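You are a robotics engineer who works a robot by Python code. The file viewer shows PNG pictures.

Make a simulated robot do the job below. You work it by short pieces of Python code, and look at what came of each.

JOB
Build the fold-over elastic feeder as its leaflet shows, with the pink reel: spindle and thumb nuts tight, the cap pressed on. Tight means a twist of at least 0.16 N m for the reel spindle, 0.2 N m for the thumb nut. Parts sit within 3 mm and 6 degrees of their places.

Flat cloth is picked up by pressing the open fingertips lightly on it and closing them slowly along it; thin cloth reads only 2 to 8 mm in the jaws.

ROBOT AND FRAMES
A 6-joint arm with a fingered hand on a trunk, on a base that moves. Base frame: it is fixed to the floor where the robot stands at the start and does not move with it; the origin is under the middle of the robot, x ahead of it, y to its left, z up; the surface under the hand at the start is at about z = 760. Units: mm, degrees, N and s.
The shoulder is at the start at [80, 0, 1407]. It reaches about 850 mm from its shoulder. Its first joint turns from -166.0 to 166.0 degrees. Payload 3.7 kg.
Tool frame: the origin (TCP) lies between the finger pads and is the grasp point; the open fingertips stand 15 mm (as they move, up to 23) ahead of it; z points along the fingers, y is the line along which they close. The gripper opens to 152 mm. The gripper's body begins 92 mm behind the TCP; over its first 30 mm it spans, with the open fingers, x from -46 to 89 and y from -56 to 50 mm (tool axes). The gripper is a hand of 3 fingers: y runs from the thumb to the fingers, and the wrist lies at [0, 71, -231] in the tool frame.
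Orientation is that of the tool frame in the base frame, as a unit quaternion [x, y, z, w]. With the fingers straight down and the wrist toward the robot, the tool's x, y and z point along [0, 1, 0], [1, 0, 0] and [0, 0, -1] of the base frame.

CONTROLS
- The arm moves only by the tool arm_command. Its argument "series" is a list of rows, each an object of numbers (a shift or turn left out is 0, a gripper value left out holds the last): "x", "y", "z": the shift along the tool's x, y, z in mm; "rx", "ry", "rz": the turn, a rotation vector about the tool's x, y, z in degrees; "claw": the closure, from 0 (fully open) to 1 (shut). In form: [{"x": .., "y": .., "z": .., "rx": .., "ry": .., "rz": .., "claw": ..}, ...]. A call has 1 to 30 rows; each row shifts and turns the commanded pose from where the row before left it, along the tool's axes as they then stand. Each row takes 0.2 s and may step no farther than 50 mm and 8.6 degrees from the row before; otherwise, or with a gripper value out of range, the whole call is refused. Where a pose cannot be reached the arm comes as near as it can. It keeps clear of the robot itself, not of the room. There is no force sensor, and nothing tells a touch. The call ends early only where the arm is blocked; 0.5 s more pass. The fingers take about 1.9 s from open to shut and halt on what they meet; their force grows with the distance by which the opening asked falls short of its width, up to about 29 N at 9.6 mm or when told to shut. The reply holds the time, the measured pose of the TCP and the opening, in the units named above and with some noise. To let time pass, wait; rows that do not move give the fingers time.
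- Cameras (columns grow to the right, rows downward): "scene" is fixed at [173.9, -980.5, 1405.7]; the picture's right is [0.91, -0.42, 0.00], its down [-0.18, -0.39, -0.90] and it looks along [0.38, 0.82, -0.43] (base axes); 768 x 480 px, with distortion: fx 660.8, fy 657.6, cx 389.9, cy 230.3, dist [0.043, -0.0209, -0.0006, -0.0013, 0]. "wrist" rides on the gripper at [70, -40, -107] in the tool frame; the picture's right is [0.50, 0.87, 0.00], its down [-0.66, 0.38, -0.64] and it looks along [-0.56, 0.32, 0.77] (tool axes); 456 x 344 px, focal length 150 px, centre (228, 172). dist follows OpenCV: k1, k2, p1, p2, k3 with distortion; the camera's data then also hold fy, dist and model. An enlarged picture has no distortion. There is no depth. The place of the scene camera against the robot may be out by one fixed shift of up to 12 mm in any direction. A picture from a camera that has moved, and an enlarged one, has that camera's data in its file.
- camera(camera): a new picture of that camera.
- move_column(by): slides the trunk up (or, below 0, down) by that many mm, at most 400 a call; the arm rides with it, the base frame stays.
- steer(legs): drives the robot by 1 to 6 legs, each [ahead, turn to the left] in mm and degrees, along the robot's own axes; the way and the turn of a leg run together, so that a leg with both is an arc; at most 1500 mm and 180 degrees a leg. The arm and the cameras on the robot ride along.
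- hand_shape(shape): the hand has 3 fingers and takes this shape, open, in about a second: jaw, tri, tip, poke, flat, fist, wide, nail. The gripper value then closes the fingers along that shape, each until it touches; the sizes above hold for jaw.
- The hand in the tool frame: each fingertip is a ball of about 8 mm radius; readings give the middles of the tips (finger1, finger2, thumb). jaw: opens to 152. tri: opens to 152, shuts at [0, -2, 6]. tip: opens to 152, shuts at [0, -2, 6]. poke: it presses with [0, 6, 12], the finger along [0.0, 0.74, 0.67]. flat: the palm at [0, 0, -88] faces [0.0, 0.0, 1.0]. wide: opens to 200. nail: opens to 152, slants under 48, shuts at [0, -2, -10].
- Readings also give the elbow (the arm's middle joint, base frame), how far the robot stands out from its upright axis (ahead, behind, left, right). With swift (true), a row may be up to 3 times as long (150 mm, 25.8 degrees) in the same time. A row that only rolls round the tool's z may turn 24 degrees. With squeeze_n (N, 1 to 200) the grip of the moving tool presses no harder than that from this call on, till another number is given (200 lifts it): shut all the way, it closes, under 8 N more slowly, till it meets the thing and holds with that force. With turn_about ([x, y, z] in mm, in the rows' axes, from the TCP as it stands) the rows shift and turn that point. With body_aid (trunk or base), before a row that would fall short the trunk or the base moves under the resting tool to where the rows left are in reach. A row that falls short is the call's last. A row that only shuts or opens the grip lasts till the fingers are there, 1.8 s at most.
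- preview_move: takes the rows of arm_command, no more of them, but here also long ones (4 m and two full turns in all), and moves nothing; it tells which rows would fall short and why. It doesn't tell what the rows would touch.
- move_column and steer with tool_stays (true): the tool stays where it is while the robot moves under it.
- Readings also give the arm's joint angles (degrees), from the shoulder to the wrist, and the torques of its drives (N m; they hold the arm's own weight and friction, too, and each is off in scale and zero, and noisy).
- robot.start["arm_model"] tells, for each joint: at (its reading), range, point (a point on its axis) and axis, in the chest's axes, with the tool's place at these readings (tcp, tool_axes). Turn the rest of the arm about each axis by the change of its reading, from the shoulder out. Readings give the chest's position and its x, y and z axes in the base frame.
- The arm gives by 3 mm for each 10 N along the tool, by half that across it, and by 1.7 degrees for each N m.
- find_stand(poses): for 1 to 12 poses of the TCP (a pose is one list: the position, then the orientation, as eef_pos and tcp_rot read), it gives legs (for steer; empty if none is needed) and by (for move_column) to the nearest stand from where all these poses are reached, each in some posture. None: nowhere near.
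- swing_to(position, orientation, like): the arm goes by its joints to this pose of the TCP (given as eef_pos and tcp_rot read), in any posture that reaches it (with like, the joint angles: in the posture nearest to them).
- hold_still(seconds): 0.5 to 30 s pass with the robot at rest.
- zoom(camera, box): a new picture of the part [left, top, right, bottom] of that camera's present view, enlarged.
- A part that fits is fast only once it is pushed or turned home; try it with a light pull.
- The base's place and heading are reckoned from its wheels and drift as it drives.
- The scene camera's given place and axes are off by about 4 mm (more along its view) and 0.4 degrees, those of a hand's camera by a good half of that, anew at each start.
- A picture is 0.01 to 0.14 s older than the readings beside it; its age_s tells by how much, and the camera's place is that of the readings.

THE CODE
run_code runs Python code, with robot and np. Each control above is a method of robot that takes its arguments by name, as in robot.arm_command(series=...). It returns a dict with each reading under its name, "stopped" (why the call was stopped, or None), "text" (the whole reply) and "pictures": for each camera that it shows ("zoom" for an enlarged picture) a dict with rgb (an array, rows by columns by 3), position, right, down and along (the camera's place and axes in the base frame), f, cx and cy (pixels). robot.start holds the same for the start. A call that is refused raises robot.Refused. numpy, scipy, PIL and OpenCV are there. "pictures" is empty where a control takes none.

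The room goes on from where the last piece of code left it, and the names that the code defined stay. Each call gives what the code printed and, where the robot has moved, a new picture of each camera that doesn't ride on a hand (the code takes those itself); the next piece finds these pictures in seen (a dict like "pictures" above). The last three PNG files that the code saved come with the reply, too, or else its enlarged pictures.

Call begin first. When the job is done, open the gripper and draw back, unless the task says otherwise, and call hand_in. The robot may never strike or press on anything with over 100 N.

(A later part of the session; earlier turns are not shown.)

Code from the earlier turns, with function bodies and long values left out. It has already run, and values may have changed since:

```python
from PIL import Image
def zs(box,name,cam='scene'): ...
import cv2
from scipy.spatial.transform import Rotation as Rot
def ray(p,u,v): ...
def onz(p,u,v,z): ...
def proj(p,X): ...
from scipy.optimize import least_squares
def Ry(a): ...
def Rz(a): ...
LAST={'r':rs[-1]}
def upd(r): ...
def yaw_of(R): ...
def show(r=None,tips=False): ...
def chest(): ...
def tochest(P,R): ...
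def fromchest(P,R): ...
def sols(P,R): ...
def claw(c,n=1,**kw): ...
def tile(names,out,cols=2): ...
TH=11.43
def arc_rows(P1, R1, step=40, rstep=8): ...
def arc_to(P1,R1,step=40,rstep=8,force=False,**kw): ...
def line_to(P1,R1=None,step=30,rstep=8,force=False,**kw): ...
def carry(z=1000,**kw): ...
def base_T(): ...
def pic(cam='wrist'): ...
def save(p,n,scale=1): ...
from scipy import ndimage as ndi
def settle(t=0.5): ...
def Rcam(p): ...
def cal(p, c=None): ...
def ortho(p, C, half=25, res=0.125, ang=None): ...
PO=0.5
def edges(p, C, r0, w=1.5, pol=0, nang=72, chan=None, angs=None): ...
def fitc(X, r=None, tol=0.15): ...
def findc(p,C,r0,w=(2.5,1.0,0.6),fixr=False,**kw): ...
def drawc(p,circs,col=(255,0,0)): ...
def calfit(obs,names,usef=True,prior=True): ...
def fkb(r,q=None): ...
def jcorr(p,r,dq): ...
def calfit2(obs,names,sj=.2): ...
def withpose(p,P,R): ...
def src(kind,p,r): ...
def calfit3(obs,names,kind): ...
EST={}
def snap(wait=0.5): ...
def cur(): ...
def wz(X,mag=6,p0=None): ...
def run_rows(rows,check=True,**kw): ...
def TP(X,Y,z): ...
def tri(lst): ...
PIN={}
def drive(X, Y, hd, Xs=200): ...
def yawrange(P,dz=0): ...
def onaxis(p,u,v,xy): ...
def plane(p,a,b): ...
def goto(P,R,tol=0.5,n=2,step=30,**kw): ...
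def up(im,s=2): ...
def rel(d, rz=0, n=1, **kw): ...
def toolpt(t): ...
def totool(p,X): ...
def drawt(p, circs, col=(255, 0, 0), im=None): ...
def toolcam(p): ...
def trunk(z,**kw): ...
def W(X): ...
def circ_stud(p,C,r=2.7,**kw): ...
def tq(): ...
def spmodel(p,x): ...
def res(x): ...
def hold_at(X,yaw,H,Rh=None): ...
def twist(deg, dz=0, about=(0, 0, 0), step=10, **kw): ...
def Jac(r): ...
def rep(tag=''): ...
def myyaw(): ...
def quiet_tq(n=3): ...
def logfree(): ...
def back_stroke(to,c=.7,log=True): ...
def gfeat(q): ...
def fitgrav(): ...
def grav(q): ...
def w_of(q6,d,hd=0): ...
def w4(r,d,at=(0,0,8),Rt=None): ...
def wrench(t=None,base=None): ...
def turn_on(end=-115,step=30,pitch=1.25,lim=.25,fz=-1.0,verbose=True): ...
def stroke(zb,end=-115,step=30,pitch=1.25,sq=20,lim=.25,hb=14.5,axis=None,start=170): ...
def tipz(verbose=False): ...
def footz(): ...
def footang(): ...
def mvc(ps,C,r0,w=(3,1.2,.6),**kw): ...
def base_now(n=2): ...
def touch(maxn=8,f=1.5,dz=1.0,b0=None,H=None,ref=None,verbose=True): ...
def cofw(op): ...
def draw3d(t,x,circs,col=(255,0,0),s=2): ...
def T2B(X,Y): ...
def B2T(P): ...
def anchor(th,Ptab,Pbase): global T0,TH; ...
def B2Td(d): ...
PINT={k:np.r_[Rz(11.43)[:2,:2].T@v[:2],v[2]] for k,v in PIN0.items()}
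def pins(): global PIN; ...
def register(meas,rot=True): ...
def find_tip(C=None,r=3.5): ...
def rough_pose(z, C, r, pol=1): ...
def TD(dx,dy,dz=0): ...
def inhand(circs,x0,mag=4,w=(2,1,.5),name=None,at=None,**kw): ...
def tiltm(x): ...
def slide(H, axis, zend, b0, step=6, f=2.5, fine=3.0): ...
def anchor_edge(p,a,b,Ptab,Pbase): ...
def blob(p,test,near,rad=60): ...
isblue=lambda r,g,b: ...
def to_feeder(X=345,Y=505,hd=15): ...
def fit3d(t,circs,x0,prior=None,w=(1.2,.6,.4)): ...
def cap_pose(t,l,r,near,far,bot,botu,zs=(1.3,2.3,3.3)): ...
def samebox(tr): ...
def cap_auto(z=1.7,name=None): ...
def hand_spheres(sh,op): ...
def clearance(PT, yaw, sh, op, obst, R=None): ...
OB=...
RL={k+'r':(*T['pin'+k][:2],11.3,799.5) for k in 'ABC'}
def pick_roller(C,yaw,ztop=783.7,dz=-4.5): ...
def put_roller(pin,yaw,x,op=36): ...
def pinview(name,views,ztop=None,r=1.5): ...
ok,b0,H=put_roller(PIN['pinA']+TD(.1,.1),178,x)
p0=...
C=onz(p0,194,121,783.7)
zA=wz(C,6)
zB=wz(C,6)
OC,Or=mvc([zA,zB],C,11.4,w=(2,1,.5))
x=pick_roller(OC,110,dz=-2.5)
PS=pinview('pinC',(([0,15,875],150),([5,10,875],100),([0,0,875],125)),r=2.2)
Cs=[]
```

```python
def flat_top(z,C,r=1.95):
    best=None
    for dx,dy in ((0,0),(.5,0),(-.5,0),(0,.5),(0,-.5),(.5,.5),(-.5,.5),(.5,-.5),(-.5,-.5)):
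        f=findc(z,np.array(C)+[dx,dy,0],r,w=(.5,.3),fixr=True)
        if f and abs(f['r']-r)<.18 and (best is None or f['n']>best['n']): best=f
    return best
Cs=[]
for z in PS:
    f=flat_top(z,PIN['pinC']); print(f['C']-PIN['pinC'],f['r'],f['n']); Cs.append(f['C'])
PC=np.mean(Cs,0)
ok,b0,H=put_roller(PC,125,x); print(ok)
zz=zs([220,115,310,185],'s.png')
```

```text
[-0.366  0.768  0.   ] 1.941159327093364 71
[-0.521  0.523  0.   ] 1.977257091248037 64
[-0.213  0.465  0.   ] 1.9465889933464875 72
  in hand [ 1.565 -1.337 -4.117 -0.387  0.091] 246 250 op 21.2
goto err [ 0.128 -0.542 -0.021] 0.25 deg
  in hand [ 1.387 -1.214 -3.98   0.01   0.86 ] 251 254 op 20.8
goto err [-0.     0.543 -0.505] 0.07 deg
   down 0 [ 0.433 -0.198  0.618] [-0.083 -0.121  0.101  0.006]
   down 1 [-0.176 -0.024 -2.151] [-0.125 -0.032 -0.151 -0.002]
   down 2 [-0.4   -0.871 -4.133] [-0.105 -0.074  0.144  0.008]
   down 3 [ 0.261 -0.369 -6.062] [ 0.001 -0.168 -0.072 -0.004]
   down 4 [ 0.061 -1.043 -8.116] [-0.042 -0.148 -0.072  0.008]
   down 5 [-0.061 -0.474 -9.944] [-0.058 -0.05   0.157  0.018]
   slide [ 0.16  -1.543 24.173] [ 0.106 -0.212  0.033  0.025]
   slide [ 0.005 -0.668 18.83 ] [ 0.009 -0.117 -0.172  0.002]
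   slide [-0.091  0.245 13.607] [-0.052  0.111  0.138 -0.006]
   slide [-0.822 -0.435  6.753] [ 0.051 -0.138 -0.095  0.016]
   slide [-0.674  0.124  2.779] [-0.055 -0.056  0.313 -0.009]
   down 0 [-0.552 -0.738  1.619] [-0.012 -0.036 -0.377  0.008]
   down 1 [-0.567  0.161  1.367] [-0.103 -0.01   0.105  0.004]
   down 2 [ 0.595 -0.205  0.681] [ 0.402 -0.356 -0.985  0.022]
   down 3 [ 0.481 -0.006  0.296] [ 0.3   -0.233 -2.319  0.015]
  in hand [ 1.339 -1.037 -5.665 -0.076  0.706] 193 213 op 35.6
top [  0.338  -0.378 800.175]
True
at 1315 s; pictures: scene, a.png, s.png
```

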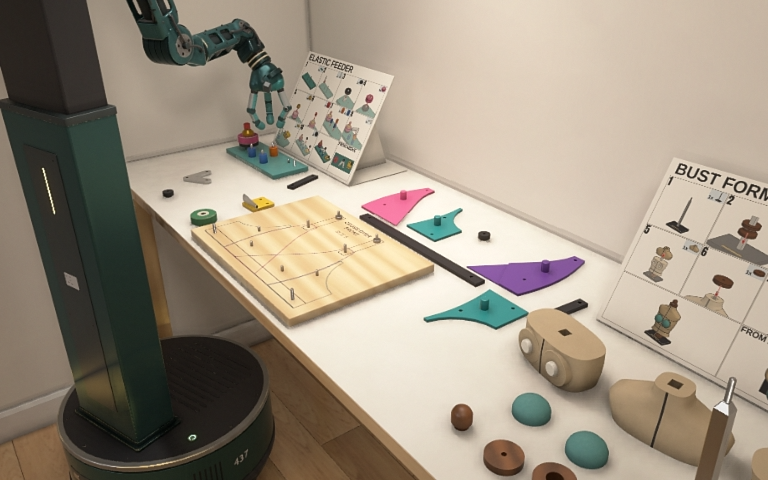

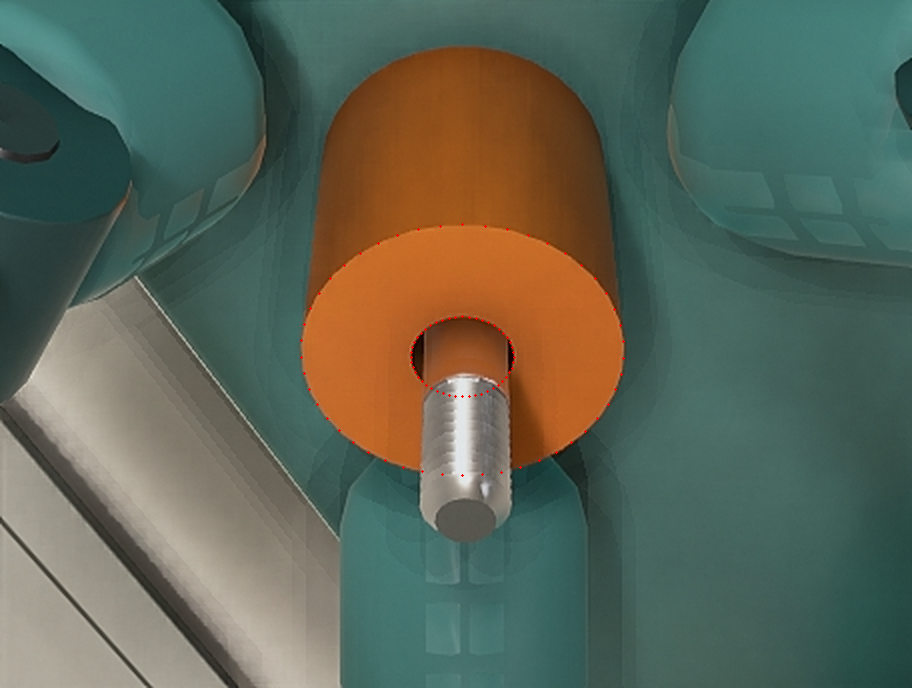

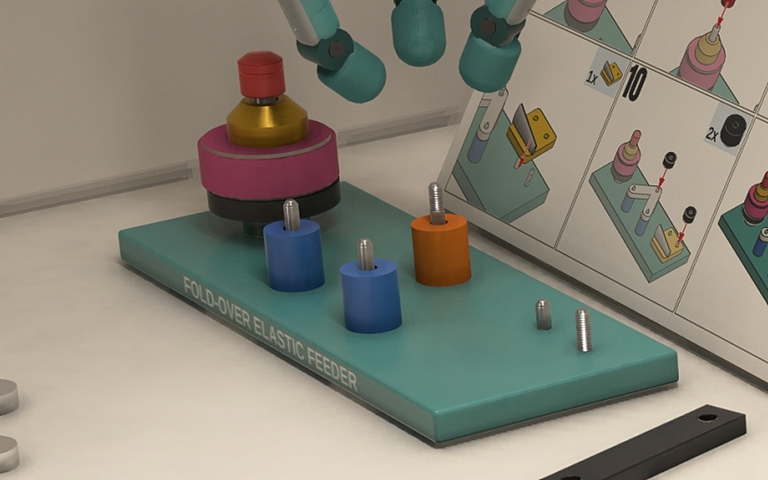

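```python
arc_to(TP(690,620,890),TH+130); print(base_T())
upd(robot.steer(legs=[[-100,0]])); snap(); print(base_T(),B2T(cur()[0]))
claw(.3); VP=[]
for X,Y,z,yaw in ((560,690,850,150),(590,650,840,75),(560,670,835,115)):
    arc_to(TP(X,Y,z),TH+yaw); snap(); VP.append(wz(TP(545,633,767.5),2.6))
tile([up(p['rgb']) for p in VP],'a.png')
```

```text
[331.139 496.488  19.305]
[230.821 462.493  19.305] [593.047 585.585 889.842]
Traceback (most recent call last):
  File "code109", line 6, in <module>
    arc_to(TP(X,Y,z),TH+yaw); snap(); VP.append(wz(TP(545,633,767.5),2.6))
    ~~~~~~^^^^^^^^^^^^^^^^^^
  File "code11", line 30, in arc_to
    if bad and not force: raise Exception(f'unreachable rows {bad} of {len(rows)}')
                          ^^^^^^^^^^^^^^^^^^^^^^^^^^^^^^^^^^^^^^^^^^^^^^^^^^^^^^^^^
Exception: unreachable rows [10] of 10
at 1321 s; pictures: scene, 2694_zoom.png
```

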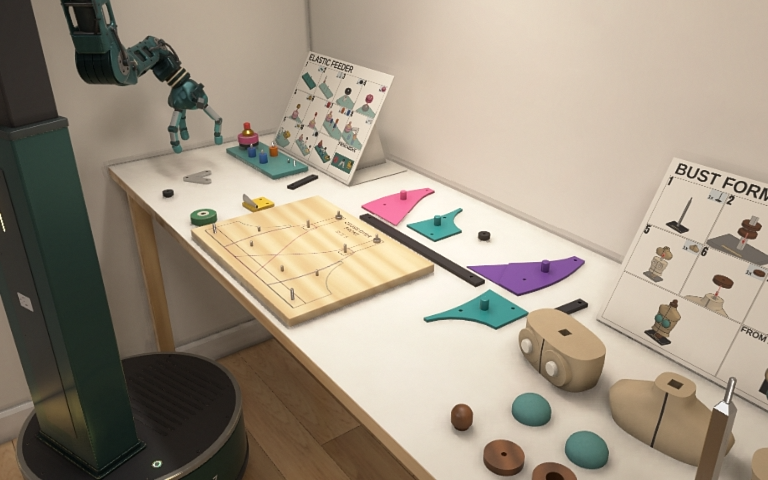

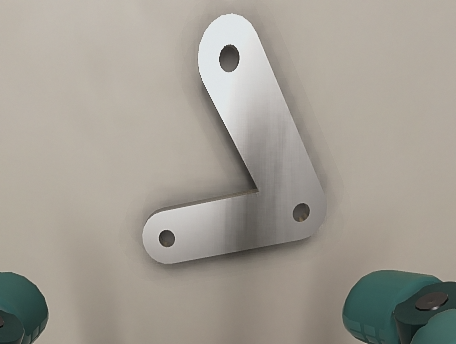

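```python
for X,Y,z,yaw in ((590,650,825,85),(560,670,825,115)):
    arc_to(TP(X,Y,z),TH+yaw); snap(); VP.append(wz(TP(545,633,767.5),2.4))
VH={}
for n,uv in (('e1',(229,58)),('e2',(167,238)),('ap',(301,212))):
    C=onz(VP[0],*uv,767.5); VH[n],r=mvc(VP,C,3.65,w=(1.5,.8,.5),pol=1)
print([np.linalg.norm(VH[a]-VH[b]) for a,b in (('e1','e2'),('e1','ap'),('e2','ap'))],[np.linalg.norm((PINT[a]-PINT[b])[:2]) for a,b in (('pinA','pinB'),('pinA','pinC'),('pinB','pinC'))])
cV=np.mean(list(VH.values()),0)
ims=[]
for p in VP:
    o=ortho(p,cV,half=60,res=.2); ims.append(o)
tile(ims,'a.png',3)
```

```text
circle [405.346 707.458 766.87 ] T [546.769 598.909 766.87 ] r [3.581 3.558 3.564] n [np.int64(72), np.int64(71), np.int64(72)] e [0.225 0.075 0.162]
  circle [413.448 771.266 766.967] T [571.312 658.362 766.967] r [3.626 3.628 3.635] n [np.int64(72), np.int64(71), np.int64(72)] e [0.137 0.037 0.125]
  circle [359.496 745.721 766.66 ] T [512.55  647.851 766.66 ] r [3.651 3.644 3.638] n [np.int64(72), np.int64(72), np.int64(72)] e [0.163 0.058 0.119]
[np.float64(64.32020598558923), np.float64(59.71839671116236), np.float64(59.69513426328325)] [np.float64(64.12310523230907), np.float64(59.68600666413373), np.float64(59.42293079257007)]
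at 1325 s; pictures: scene, a.png
```

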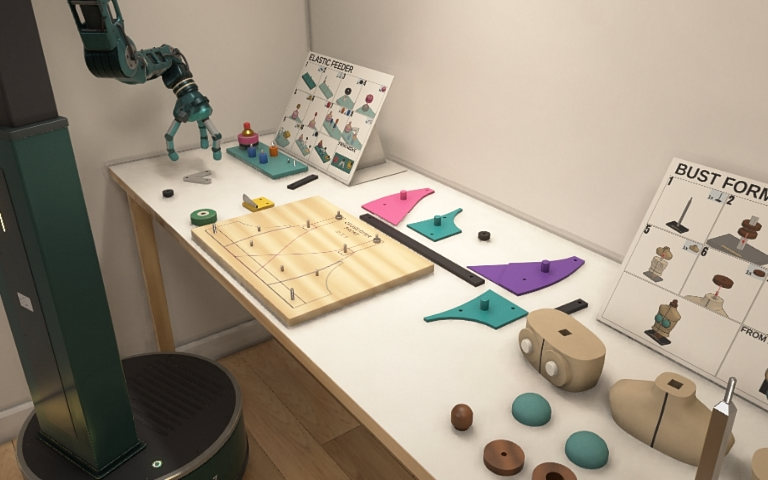

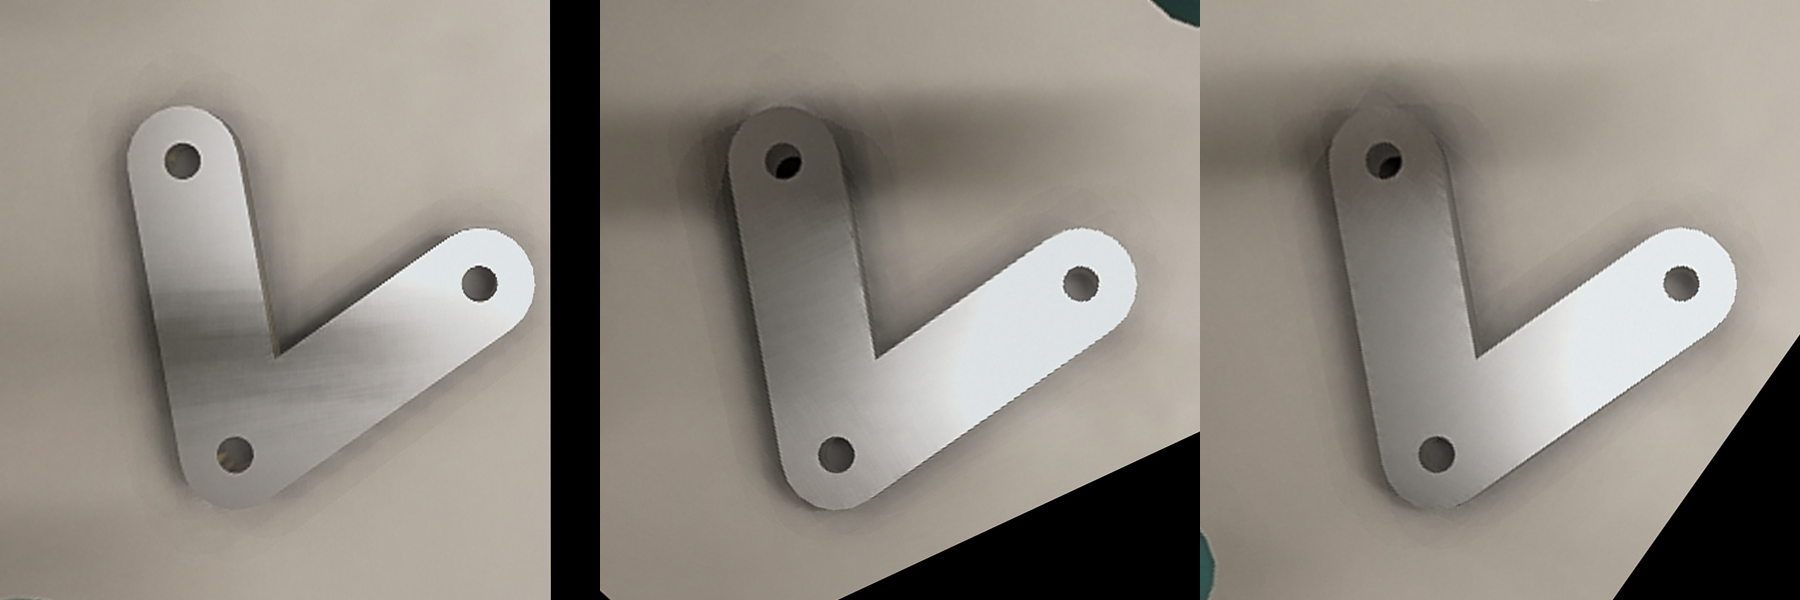

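```python
def circ_pts(c,r,a0=0,a1=360,n=36,z=0):
    a=np.radians(np.linspace(a0,a1,n,endpoint=(a1-a0)<360)); N=np.stack([np.cos(a),np.sin(a),0*a],1); return np.r_[c,z]+r*N,N
def seg_pts(a,b,n,z=0):
    a,b=np.array(a,float),np.array(b,float); d=(b-a)/np.linalg.norm(b-a); s=np.linspace(0,1,n)[:,None]
    return np.c_[a+(b-a)*s,np.full(n,z)],np.tile([d[1],-d[0],0],(n,1))
def join(L): return np.concatenate([l[0] for l in L]),np.concatenate([l[1] for l in L])
ha=np.degrees(np.arctan2(32,50)); L=[]
for sg in (1,-1):
    e=np.array([-50,32*sg]); d=e/np.linalg.norm(e); nout=np.array([np.sin(np.radians(ha)),sg*np.cos(np.radians(ha))])
    L+=[circ_pts(e,3.62),seg_pts(nout*11,e+nout*11,24),seg_pts(d*20-nout*11,e-nout*11,16)]
    am=np.degrees(np.arctan2(d[1],d[0])); L.append(circ_pts(e,10.97,am-85,am+85,16))
L+=[circ_pts([0,0],3.62),circ_pts([0,0],10.97,-55,55,12)]
VM=join(L)
def poseM(x): return Rot.from_rotvec(np.radians([x[3],x[4],0])).as_matrix()@Rz(x[5])
def fitplanar(cams,M,x0,w=(2.5,1.2,.6,.4),prior=None,skip_teal=True):
    x=np.array(x0,float); P,N=M
    for ww in w:
        obs=[]
        for t in cams:
            Rm=poseM(x); s=np.arange(-ww-.5,ww+.5,.05); X=x[:3]+(P[:,None,:]+N[:,None,:]*s[None,:,None])@Rm.T
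            uv=proj(t,X.reshape(-1,3)).reshape(len(P),len(s),2).astype(np.float32); Hh,Ww=t['rgb'].shape[:2]
            im=cv2.remap(t['rgb'].astype(np.float32),uv[...,0]-PO,uv[...,1]-PO,cv2.INTER_CUBIC)
            m=np.linalg.norm(ndi.gaussian_filter1d(im,3,axis=1,order=1),axis=2); m[:,:10]=0;m[:,-10:]=0
            k=m.argmax(1); i=np.arange(len(P)); U=uv[i,k]
            ok=(uv[...,0].min(1)>1)&(uv[...,0].max(1)<Ww-1)&(uv[...,1].min(1)>1)&(uv[...,1].max(1)<Hh-1)&(m[i,k]>.35)
            if skip_teal:
                teal=(im[...,1]>im[...,0]*1.25)&(im[...,2]>im[...,0]*1.2); ok&=teal.mean(1)<.8
            D=np.array([ray(t,u,v)[1] for u,v in U[ok]]).reshape(-1,3); obs.append((np.array(t['position']),D,P[ok],N[ok]))
        def res(x):
            Rm=poseM(x); out=[]
            for o,D,Pp,Nn in obs:
                o2=Rm.T@(o-x[:3]); d=D@Rm; X=o2+d*((Pp[:,2]-o2[2])/d[:,2])[:,None]; out.append(((X-Pp)*Nn).sum(1))
            return np.concatenate(out)
        pr=(lambda x:x[3:5]*.02) if prior is None else prior
        x=least_squares(lambda x:np.r_[res(x),pr(x)],x,loss='cauchy',f_scale=max(.08,ww/8)).x
    e=res(x); return x,int((np.abs(e)<.12).sum()),len(e)
def drawM(t,M,x,s=2,col=(255,0,0)):
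    im=np.ascontiguousarray(up(t['rgb'],s))
    for u,v in proj(t,x[:3]+M[0]@poseM(x).T)*s: cv2.circle(im,(int(u),int(v)),1,col,-1)
    return im
d=VH['ap']-(VH['e1']+VH['e2'])/2; x0=np.r_[VH['ap'][:2],767.7,0,0,np.degrees(np.arctan2(d[1],d[0]))]
XS=[]
for p in VP:
    xx,n,N=fitplanar([p],VM,x0); print(xx,n,N); XS.append(xx)
XV=np.mean(XS,0)
def grip_V(XV,k=0,s=12.0,op=45):
    # k=0: thumb in the crotch
    yaw=XV[5]+120*k; Gc=XV[:3]+Rz(XV[5])@[-s,0,0]; return Gc,yaw
Gc,yaw=grip_V(XV); print(B2T(Gc),yaw-TH)
upd(robot.hand_shape(shape='nail')); claw(cofw(44),squeeze_n=5)
for dz in (0,-20,-40): print(dz,yawrange(np.r_[Gc[:2],758],dz),yawrange(np.r_[Gc[:2],764],dz),yawrange(np.r_[Gc[:2],780],dz))
```

```text
[359.772 745.732 767.767   0.067   0.173 172.795] 219 231
[359.595 745.406 767.918   0.123   0.097 172.806] 206 232
[359.689 745.313 767.867  -0.021   0.018 172.777] 196 232
[523.765 643.    767.851] 157.598027016653
0 [(-180, -150), (-140, 175)] [(-180, -150), (-140, 175)] [(-180, -150), (-140, 175)]
-20 [(-180, -150), (-140, 175)] [(-180, -150), (-140, 15), (55, 175)] [(-180, -150), (-140, -5), (75, 175)]
-40 [(-180, -150), (-140, -5), (75, 175)] [(-180, -150), (-140, -10), (80, 175)] [(-180, -150), (-140, -20), (90, 175)]
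at 1329 s; pictures: scene
```

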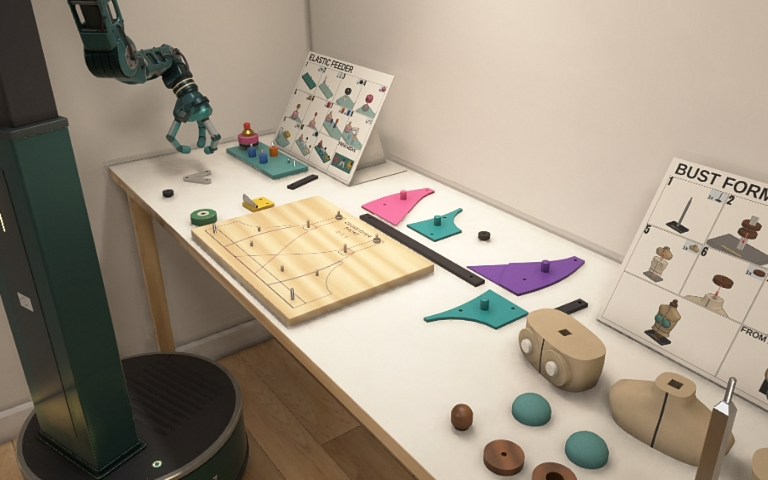

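```python
def V_tool(XW):
    # world pose -> tool-frame pose vector (mirror-symmetric part)
    P,R=cur(); c=R.inv().apply(XW[:3]-P); u=R.inv().apply(poseM(XW)[:,0]); return np.r_[c,0,0,np.degrees(np.arctan2(u[1],u[0]))]
def V_inhand(x,name=None,w=(2,1,.6,.4)):
    t=toolcam(wz(toolpt(x[:3]+poseM(x)@[-25,0,0]),2.0)); x,n,N=fitplanar([t],VM,x,w=w); print('  V',x,n,N,'op',LAST['r']['opening'])
    if name: save(drawM(t,VM,x),name)
    return x
arc_to(np.r_[Gc[:2],800],yaw); goto(np.r_[Gc[:2],774],yaw,step=10)
x=V_inhand(V_tool(XV)); print(V_tool(XV))
b0=base_now(); hit,_=touch(6,f=1.2,dz=2,b0=b0,verbose=False); print(hit,cur()[0])
if not hit: hit,_=touch(9,f=2.5,dz=1,b0=b0)
x=V_inhand(V_tool(XV),'a.png'); show(tips=True)
```

```text
goto err [-0.254 -0.185  0.231] 0.16 deg
  V [-0.339 11.728  6.362  0.024  0.137 89.992] 161 215 op 43.2
[-0.184 11.779  6.368  0.     0.    89.909]
False [372.717 743.552 762.717]
   down 0 [372.918 743.432 761.412] [-0.11   0.003  0.149 -0.01 ]
   down 1 [373.014 744.076 759.904] [-0.22   0.017  0.607 -0.023]
   down 2 [372.303 743.382 759.196] [-0.091 -0.049  0.119 -0.006]
   down 3 [372.943 743.981 758.218] [-0.262 -0.129  0.537 -0.014]
   down 4 [372.932 743.557 757.774] [-0.728  0.32  -0.739 -0.011]
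   down 5 [372.826 743.672 757.809] [ 0.148  0.772 -3.91  -0.052]
  V [-0.206 12.952 -9.646 -0.124  0.06  89.961] 187 231 op 43.3
t 1345.6 P [373.2 743.5 757.6] yaw 172.8 zax [ 0.002  0.004 -1.   ] open 43.3 q [-30.4, -6.0, 76.9, -42.9, -64.1, -90.6] base [136.2, 493.0, 34.5] chz 1450.0
   tips [[26.6, 14.9, -9.7], [-26.1, 15.6, -10.7], [0.0, -30.0, -10.2]] tq [-1.34, 2.04, 0.72, 2.07, -0.16, 0.14, 0.03]
at 1346 s; pictures: scene, a.png
```

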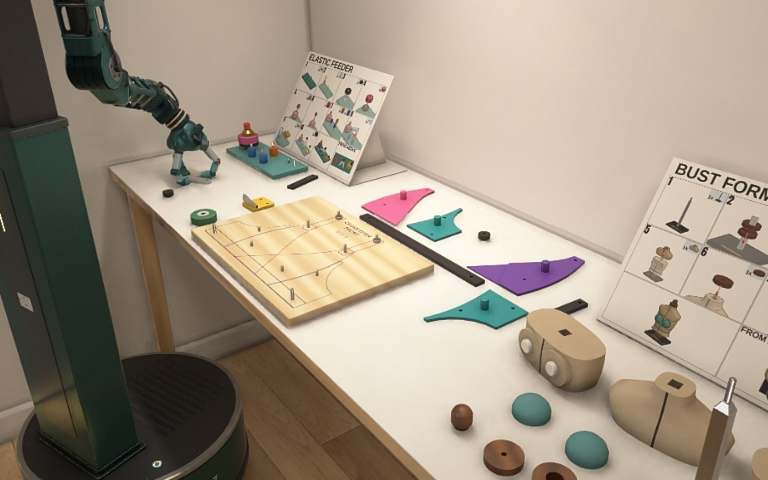

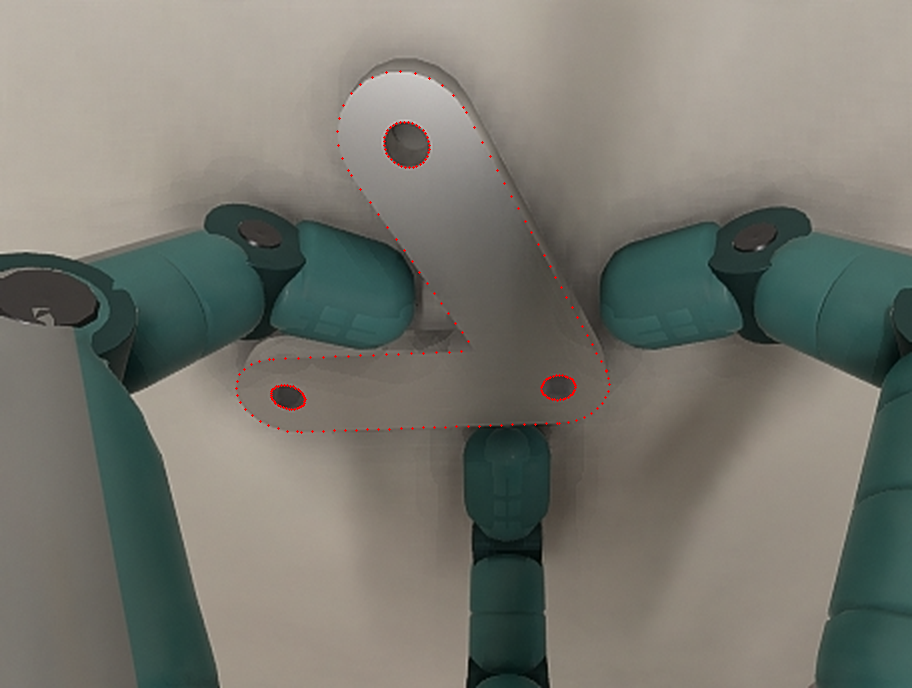

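```python
claw(1,squeeze_n=5); settle(.5); snap(); x=V_inhand(x,w=(3,2,1,.5))
rel([0,0,7],n=1); snap(); x=V_inhand(x); print(cur()[0],wrench(tq()-b0))
for i in range(5):
    settle(6); snap(); x=V_inhand(x,'a.png')
show(tips=True); zz=zs([165,145,235,195],'s.png')
```

```text
V [  0.194  10.334 -10.342  -0.091   0.21   90.162] 157 213 op 31.4
  V [ 0.093 10.268 -9.988 -0.648  0.432 90.123] 165 206 op 30.7
[372.554 743.584 763.567] [ 0.163 -0.037  0.42   0.001]
  V [ 0.261 10.14  -9.814 -1.575 -0.446 90.077] 172 204 op 29.6
  V [  0.122  10.083 -10.284  -2.882   0.804  90.176] 168 203 op 30.0
  V [  0.133   9.897 -10.094  -5.646   0.042  90.174] 160 200 op 30.0
  V [  0.061   9.844 -10.034  -5.672   0.002  90.273] 154 202 op 29.7
  V [ -0.007   9.831 -10.289  -6.105  -0.099  90.366] 159 198 op 30.2
t 1381.0 P [373.1 743.5 763.5] yaw 172.7 zax [ 0.003  0.003 -1.   ] open 30.2 q [-30.6, -6.5, 78.8, -42.6, -65.2, -91.4] base [136.2, 493.0, 34.5] chz 1450.0
   tips [[20.3, 11.1, -11.5], [-20.2, 11.5, -10.1], [-0.1, -22.6, -9.6]] tq [-1.37, 3.21, 0.79, 2.81, -0.44, -0.02, -0.08]
at 1381 s; pictures: scene, a.png, s.png
```

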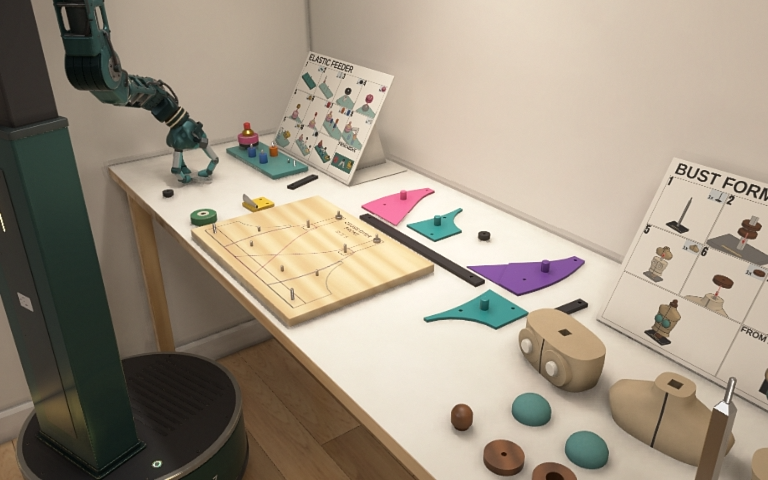

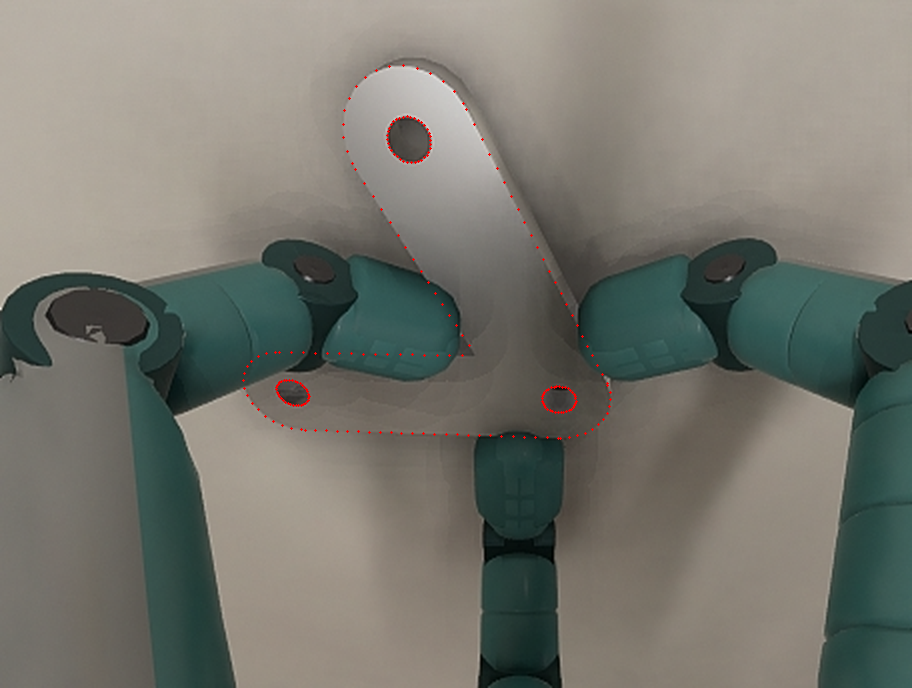

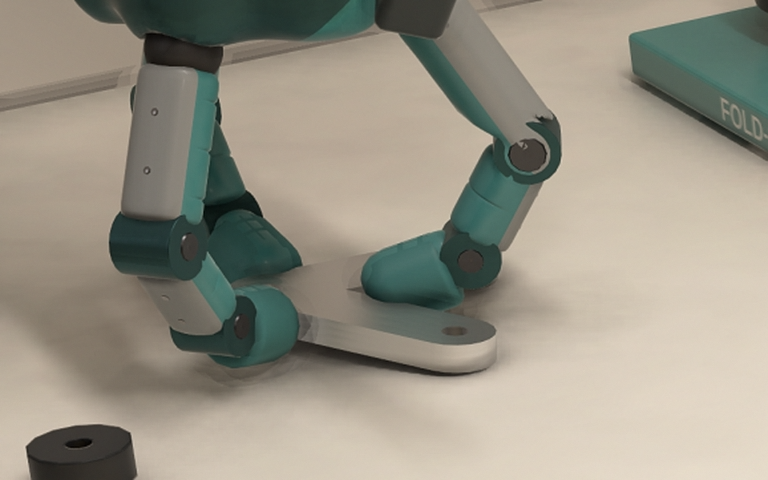

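```python
def V_world(x):
    P,R=cur(); u=R.apply(poseM(x)[:,0]); return np.r_[P+R.apply(x[:3]),0,0,np.degrees(np.arctan2(u[1],u[0]))]
rel([0,0,-5.5],n=2); claw(cofw(43),squeeze_n=5); snap(); x[3:5]=0; x=V_inhand(x,w=(3,2,1,.5)); print(cur()[0],wrench(tq()-b0))
rel([0,0,-1.5]); snap(); print(cur()[0],wrench(tq()-b0))
claw(1,squeeze_n=5); claw(1,squeeze_n=14); snap(); x=V_inhand(x,w=(3,2,1,.5)); print(wrench(tq()-b0))
rel([0,0,7],n=1); snap(); x=V_inhand(x)
for i in range(4):
    settle(5); snap(); x=V_inhand(x,'a.png')
show(tips=True)
```

```text
V [ 0.148 10.095 -9.109  0.349  0.24  90.342] 181 230 op 45.7
[372.6   743.619 758.542] [ 0.112  0.017 -0.363  0.006]
[372.711 743.834 758.383] [-0.175  0.296 -2.558 -0.019]
  V [  0.179   9.744 -11.242  -0.729   0.041  89.961] 162 211 op 31.5
[-0.26   0.402  0.004 -0.02 ]
  V [  0.186   9.645 -10.949  -1.041  -0.009  89.978] 170 204 op 30.1
  V [  0.187   9.738 -10.839  -0.692   0.095  89.928] 166 206 op 30.0
  V [  0.279   9.9   -11.121  -0.591   0.127  89.919] 172 209 op 30.5
  V [  0.262   9.914 -11.211  -0.95    0.018  89.834] 157 209 op 30.5
  V [  0.318   9.937 -11.254  -0.907   0.122  89.829] 159 208 op 30.5
t 1409.7 P [373.3 744.3 764.6] yaw 172.8 zax [-0.004  0.005 -1.   ] open 30.5 q [-30.1, -6.5, 78.9, -42.0, -64.9, -92.0] base [136.2, 493.0, 34.5] chz 1450.0
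   tips [[19.4, 10.8, -10.9], [-19.3, 10.8, -11.7], [0.1, -23.0, -10.4]] tq [-1.31, 3.27, 0.74, 2.92, -0.5, 0.01, -0.07]
at 1410 s; pictures: scene, a.png
```

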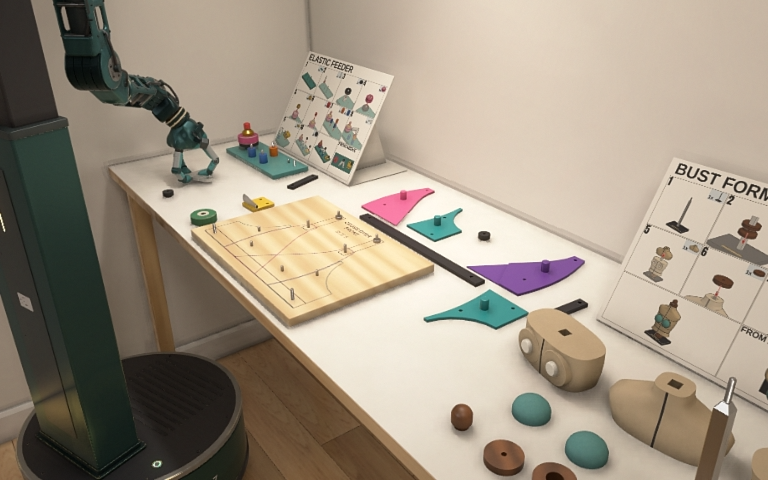

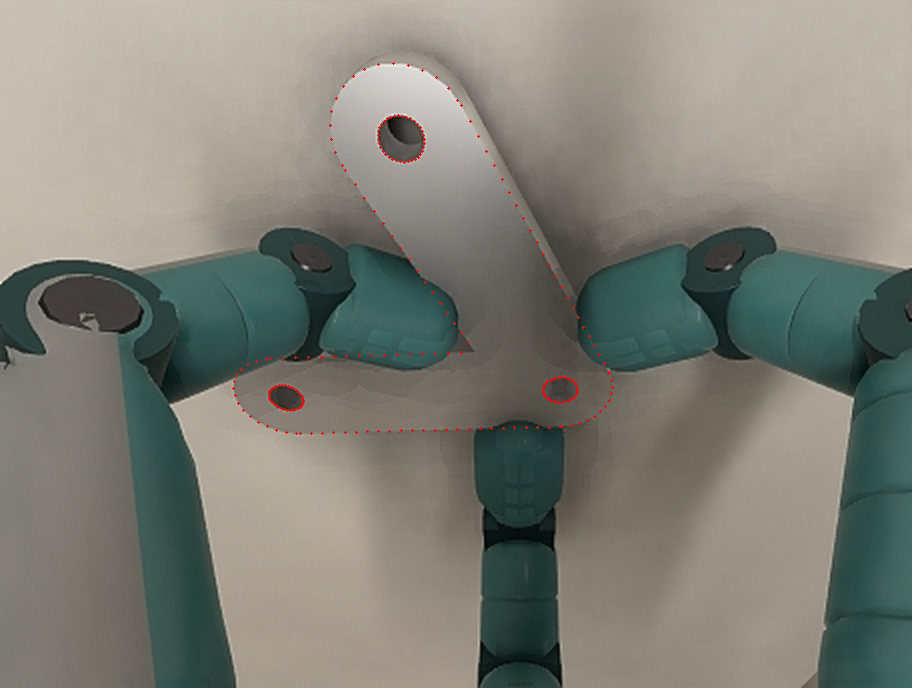

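```python
import inspect
snap(); show(tips=True)
x=V_inhand(x,'a.png'); XW=V_world(x); print(B2T(XW[:3]),XW[5]-TH)
P,R=cur(); print(yawrange(P), yawrange(P+[0,0,30]))
save(EST['p']['rgb'],'b.png') if False else None
Image.fromarray(up(EST['p']['rgb'],2)).save('b.png')
print(OB, RL)
```

```text
t 1410.2 P [373.3 744.3 764.6] yaw 172.8 zax [-0.004  0.005 -1.   ] open 30.5 q [-30.1, -6.5, 78.9, -42.0, -64.9, -92.0] base [136.2, 493.0, 34.5] chz 1450.0
   tips [[19.4, 10.8, -10.9], [-19.3, 10.8, -11.7], [0.1, -23.0, -10.4]] tq [-1.33, 3.23, 0.79, 3.07, -0.48, 0.0, -0.1]
  V [  0.329   9.921 -11.274  -0.991   0.013  89.813] 162 209 op 30.5
[515.323 645.987 775.07 ] 157.73628409149146
[(-180, -150), (-140, 175)] [(-180, -150), (-140, 0), (70, 175)]
{'pink': (np.float64(741.4596151773379), np.float64(748.9688439003397), 28, 816), 'brass': (np.float64(741.4596151773379), np.float64(748.9688439003397), 17, 832), 'cap': (np.float64(741.4596151773379), np.float64(748.9688439003397), 9.5, 853), 'A': (np.float64(716.8695308148855), np.float64(677.2572004187656), 3, 812), 'B': (np.float64(719.0064675187169), np.float64(613.1697123562927), 3, 812), 'C': (np.float64(768.1054069422813), np.float64(646.6417731153755), 3, 817), 'D': (np.float64(772.3746880659797), np.float64(566.4900188150223), 3, 788), 'E': (np.float64(772.3463778922204), np.float64(534.5638666343827), 3, 794)} {'Ar': (np.float64(716.8695308148855), np.float64(677.2572004187656), 11.3, 799.5), 'Br': (np.float64(719.0064675187169), np.float64(613.1697123562927), 11.3, 799.5), 'Cr': (np.float64(768.1054069422813), np.float64(646.6417731153755), 11.3, 799.5)}
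at 1410 s; pictures: scene, a.png, b.png
```

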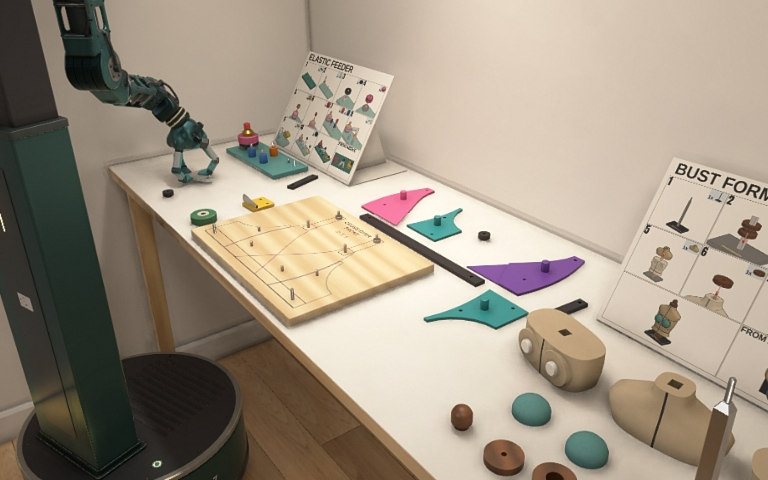

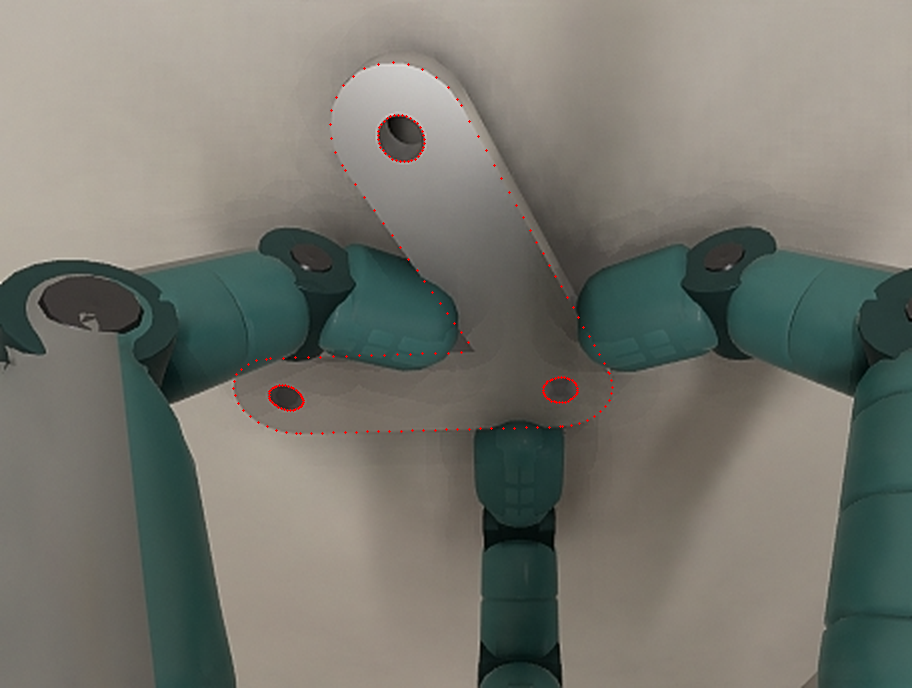

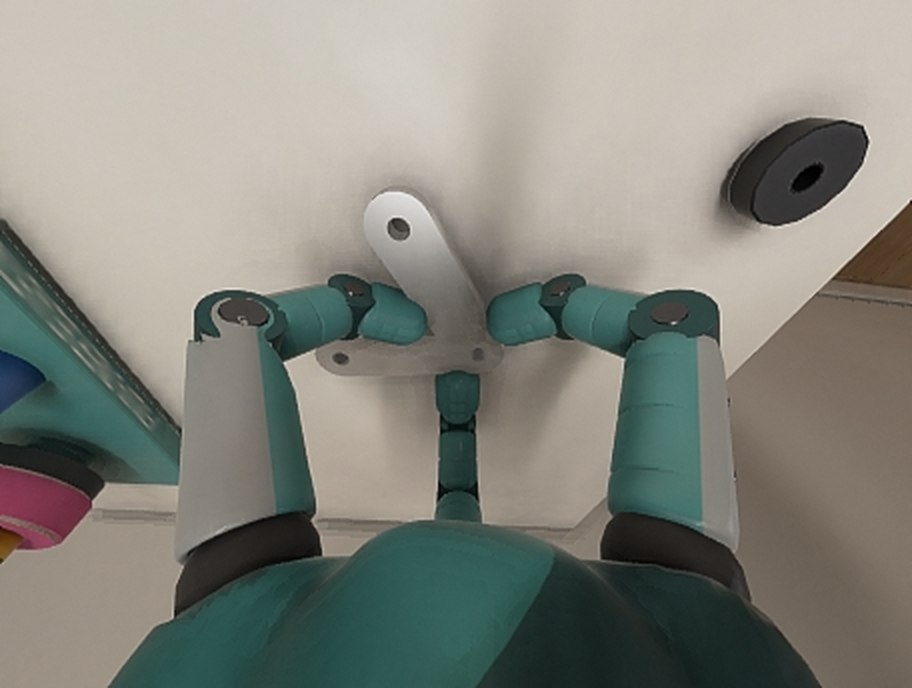

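```python
P,R=cur(); Pv=P.copy()
for yaw in (105,52,2):
    line_to(Pv,TH+yaw,rstep=6); snap(); show(); x=V_inhand(x)
x=V_inhand(x,'a.png'); XW=V_world(x); print(B2T(XW[:3]),XW[5]-TH)
```

```text
t 1413.0 P [373.4 743.8 765.2] yaw 120.5 zax [ 0.004 -0.007 -1.   ] open 30.7 q [-28.9, 4.6, 66.3, -33.0, -95.0, -52.7] base [136.2, 493.0, 34.5] chz 1450.0
  V [  0.35    9.848 -11.372  -1.168   0.099  89.84 ] 172 213 op 30.7
t 1415.8 P [372.3 744.  763.5] yaw 67.2 zax [ 0.006  0.007 -1.   ] open 30.7 q [-19.4, 11.3, 57.3, -8.9, -107.3, -12.8] base [136.2, 493.0, 34.5] chz 1450.0
  V [  0.285   9.828 -11.325  -1.376   0.057  89.843] 168 207 op 30.7
t 1418.7 P [372.8 745.3 762.8] yaw 17.5 zax [ 0.001  0.002 -1.   ] open 30.5 q [-9.2, 10.6, 58.1, 17.3, -104.9, 25.4] base [136.2, 493.0, 34.5] chz 1450.0
  V [  0.323   9.799 -11.351  -1.456   0.075  89.863] 174 207 op 30.5
  V [  0.329   9.801 -11.336  -1.425   0.083  89.861] 172 208 op 30.5
[534.649 644.281 773.878] 2.3261118435701427
at 1419 s; pictures: scene, a.png
```

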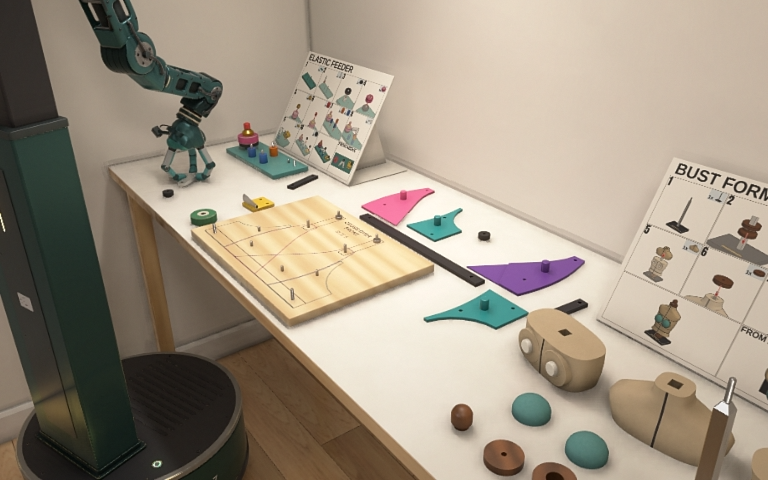

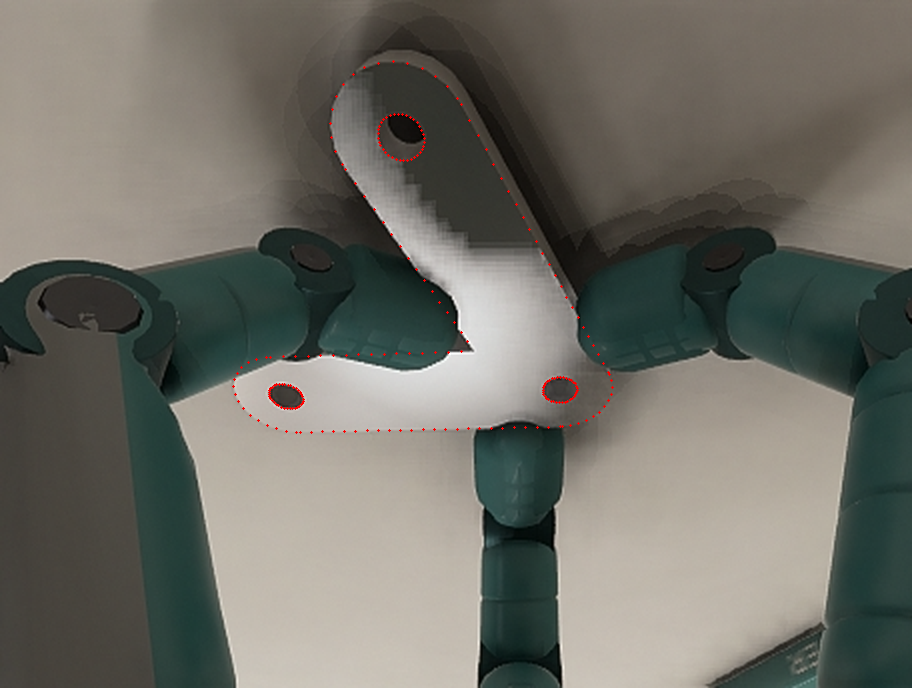

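```python
PT=np.array([758.3,646.3,796.5])
for yaw in (2,122,-118):
    print(yaw,[ (op,clearance(PT,yaw,'nail',op,{k:v for k,v in OB.items() if k not in 'ABC'})) for op in (30,45)], [ (op,clearance(PT,yaw,'nail',op,RL)) for op in (30,45)])
for dz in (0,-40,-80,-120,-160):
    print(dz,yawrange(TP(758.3,646.3,797),dz),yawrange(TP(758.3,646.3,830),dz))
```

```text
2 [(30, (np.float64(32.0), 'pink')), (45, (np.float64(30.3), 'pink'))] [(30, (np.float64(1.5), 'Cr')), (45, (np.float64(7.3), 'Cr'))]
122 [(30, (np.float64(32.0), 'pink')), (45, (np.float64(30.3), 'pink'))] [(30, (np.float64(1.5), 'Cr')), (45, (np.float64(7.3), 'Cr'))]
-118 [(30, (np.float64(32.0), 'pink')), (45, (np.float64(30.3), 'pink'))] [(30, (np.float64(1.5), 'Cr')), (45, (np.float64(7.3), 'Cr'))]
0 [(-180, -165), (-155, -110), (150, 175)] [(-180, -170), (-155, -85), (125, 175)]
-40 [(-180, -170), (-155, -80), (120, 175)] [(-180, -170), (-155, -60), (100, 175)]
-80 [(-180, -170), (-155, -55), (95, 175)] [(-180, -170), (-150, -35), (75, 175)]
-120 [(-180, -170), (-150, -30), (70, 175)] [(-180, -170), (-150, -40), (80, 175)]
-160 [(-180, -170), (-150, -45), (85, 175)] [(-180, -170), (-150, -60), (100, 175)]
at 1419 s; pictures: none, as the robot has not moved
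```

```python
hd=np.radians(LAST['r']['robot x, y, heading'][2]); u=np.array([np.cos(hd),np.sin(hd),0])
print(base_T())
for fw in (100,115,130):
  for dz in (0,-20,-40,-60):
    print(fw,dz,yawrange(TP(758.3,646.3,797)-u*fw,dz),yawrange(TP(758.3,646.3,830)-u*fw,dz))
print(LAST['r']['text'])
```

```text
[230.821 462.493  19.305]
100 0 [(-180, -165), (-155, -15), (55, 175)] [(-180, -170), (-155, 175)]
100 -20 [(-180, -170), (-155, 175)] [(-180, -170), (-155, -25), (65, 175)]
100 -40 [(-180, -170), (-155, 0), (40, 175)] [(-180, -170), (-155, -40), (80, 175)]
100 -60 [(-180, -170), (-155, -30), (70, 175)] [(-180, -170), (-150, -50), (90, 175)]
115 0 [(-180, -165), (-155, 175)] [(-180, -170), (-155, -10), (50, 175)]
115 -20 [(-180, -170), (-155, 175)] [(-180, -170), (-155, -35), (70, 175)]
115 -40 [(-180, -170), (-155, -20), (60, 175)] [(-180, -170), (-155, -45), (85, 175)]
115 -60 [(-180, -170), (-155, -40), (75, 175)] [(-180, -170), (-150, -55), (90, 175)]
130 0 [(-180, -165), (-155, 175)] [(-180, -170), (-155, -25), (60, 175)]
130 -20 [(-180, -170), (-155, 0), (40, 175)] [(-180, -170), (-155, -40), (75, 175)]
130 -40 [(-180, -170), (-155, -30), (70, 175)] [(-180, -170), (-155, -50), (85, 175)]
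130 -60 [(-180, -170), (-155, -40), (80, 175)] [(-180, -170), (-150, -55), (95, 175)]
time_s: 1418.7
eef_pos: [372.8, 745.3, 762.8]
tcp_rot: [0.591, 0.806, 0.001, 0.0]
opening: 30.5
shape: nail
fingertips: [[19.4, 10.8, -10.9], [-19.3, 10.8, -11.7], [0.1, -23.0, -10.4]]
joint angles: [-9.2, 10.6, 0.0, 58.1, 17.3, -104.9, 25.4]
joint torques: [-1.44, 6.7, 0.93, 2.36, 0.31, -0.47, -0.11]
elbow: [273.3, 607.0, 1118.8]
trunk travel left (down, up): [-811.0, 29.0]
robot x, y, heading: [136.2, 493.0, 34.5]
stands out: [456.0, 268.0, 304.0, 304.0]
chest position: [139.4, 493.3, 1450.0]
chest axes: [[0.8229, 0.5682, 0.0], [-0.5682, 0.8229, 0.0], [0.0, 0.0, 1.0]]
at 1419 s; pictures: none, as the robot has not moved
```

```python
b0=base_now()
rel([0,0,-2]); snap(); print(cur()[0],wrench(tq()-b0))
hit,_=touch(6,f=1.5,b0=b0)
x=V_inhand(x); XW=V_world(x); print(B2T(XW[:3]),XW[5]-TH)
```

```text
[372.543 744.537 760.702] [-0.014  0.063 -0.029  0.022]
   down 0 [372.496 744.894 759.645] [-0.091  0.016 -0.262  0.004]
   down 1 [372.019 744.759 758.455] [-0.052 -0.005  0.088  0.006]
   down 2 [371.56  744.445 757.64 ] [0.008 0.025 0.117 0.003]
   down 3 [372.362 744.725 757.796] [0.081 0.117 0.008 0.033]
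   down 4 [372.609 744.522 756.935] [ 0.795 -0.231 -2.194  0.042]
  V [  0.363   9.93  -11.257  -0.361   0.01   89.853] 171 214 op 30.8
[534.815 643.995 768.178] 2.354128427776356
at 1427 s; pictures: scene, 2867_zoom.png
```

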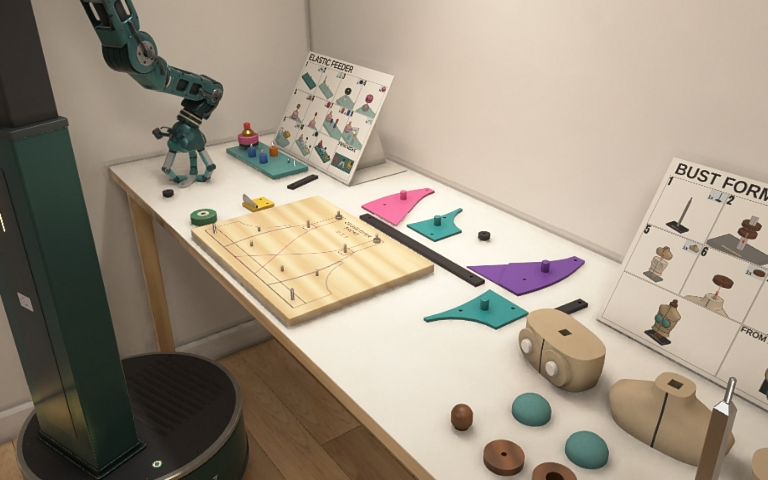

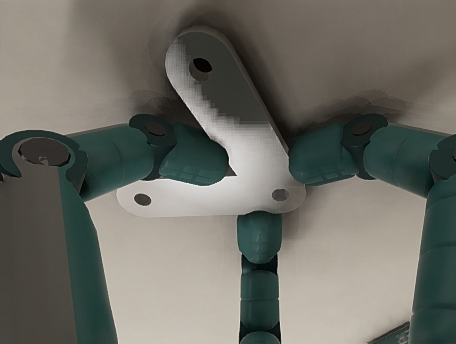

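```python
Pg=cur()[0].copy()
rel([0,0,1.5]); claw(cofw(44)); snap(); show(tips=True)
P,R=cur(); line_to(np.r_[P[:2],778],R,step=10); snap()
line_to(np.r_[Pg[:2],778],TH+122.3,rstep=7); snap(); show()
xt=V_tool(XW); print(xt); xt=V_inhand(xt,'a.png'); XW2=V_world(xt); print(B2T(XW2[:3]),XW2[5]-TH)
```

```text
t 1429.6 P [372.7 744.8 757.7] yaw 17.5 zax [-0.002  0.001 -1.   ] open 43.8 q [-9.1, 11.2, 56.1, 17.1, -103.6, 24.8] base [136.2, 493.0, 34.5] chz 1450.0
   tips [[26.8, 14.6, -10.6], [-25.9, 15.1, -9.6], [-0.1, -29.5, -10.1]] tq [-1.34, 6.95, 0.83, 2.15, 0.28, -0.41, -0.08]
t 1435.7 P [372.4 744.5 778.7] yaw 137.4 zax [-0.003 -0.003 -1.   ] open 43.6 q [-30.4, 0.0, 75.3, -37.5, -89.9, -67.4] base [136.2, 493.0, 34.5] chz 1450.0
[ -10.116   -4.663    9.499    0.       0.    -150.217]
  V [  -8.958   -5.302    9.937    0.116   -0.207 -150.161] 155 195 op 43.6
[534.172 642.837 767.746] 2.298129228259512
at 1436 s; pictures: scene, a.png
```

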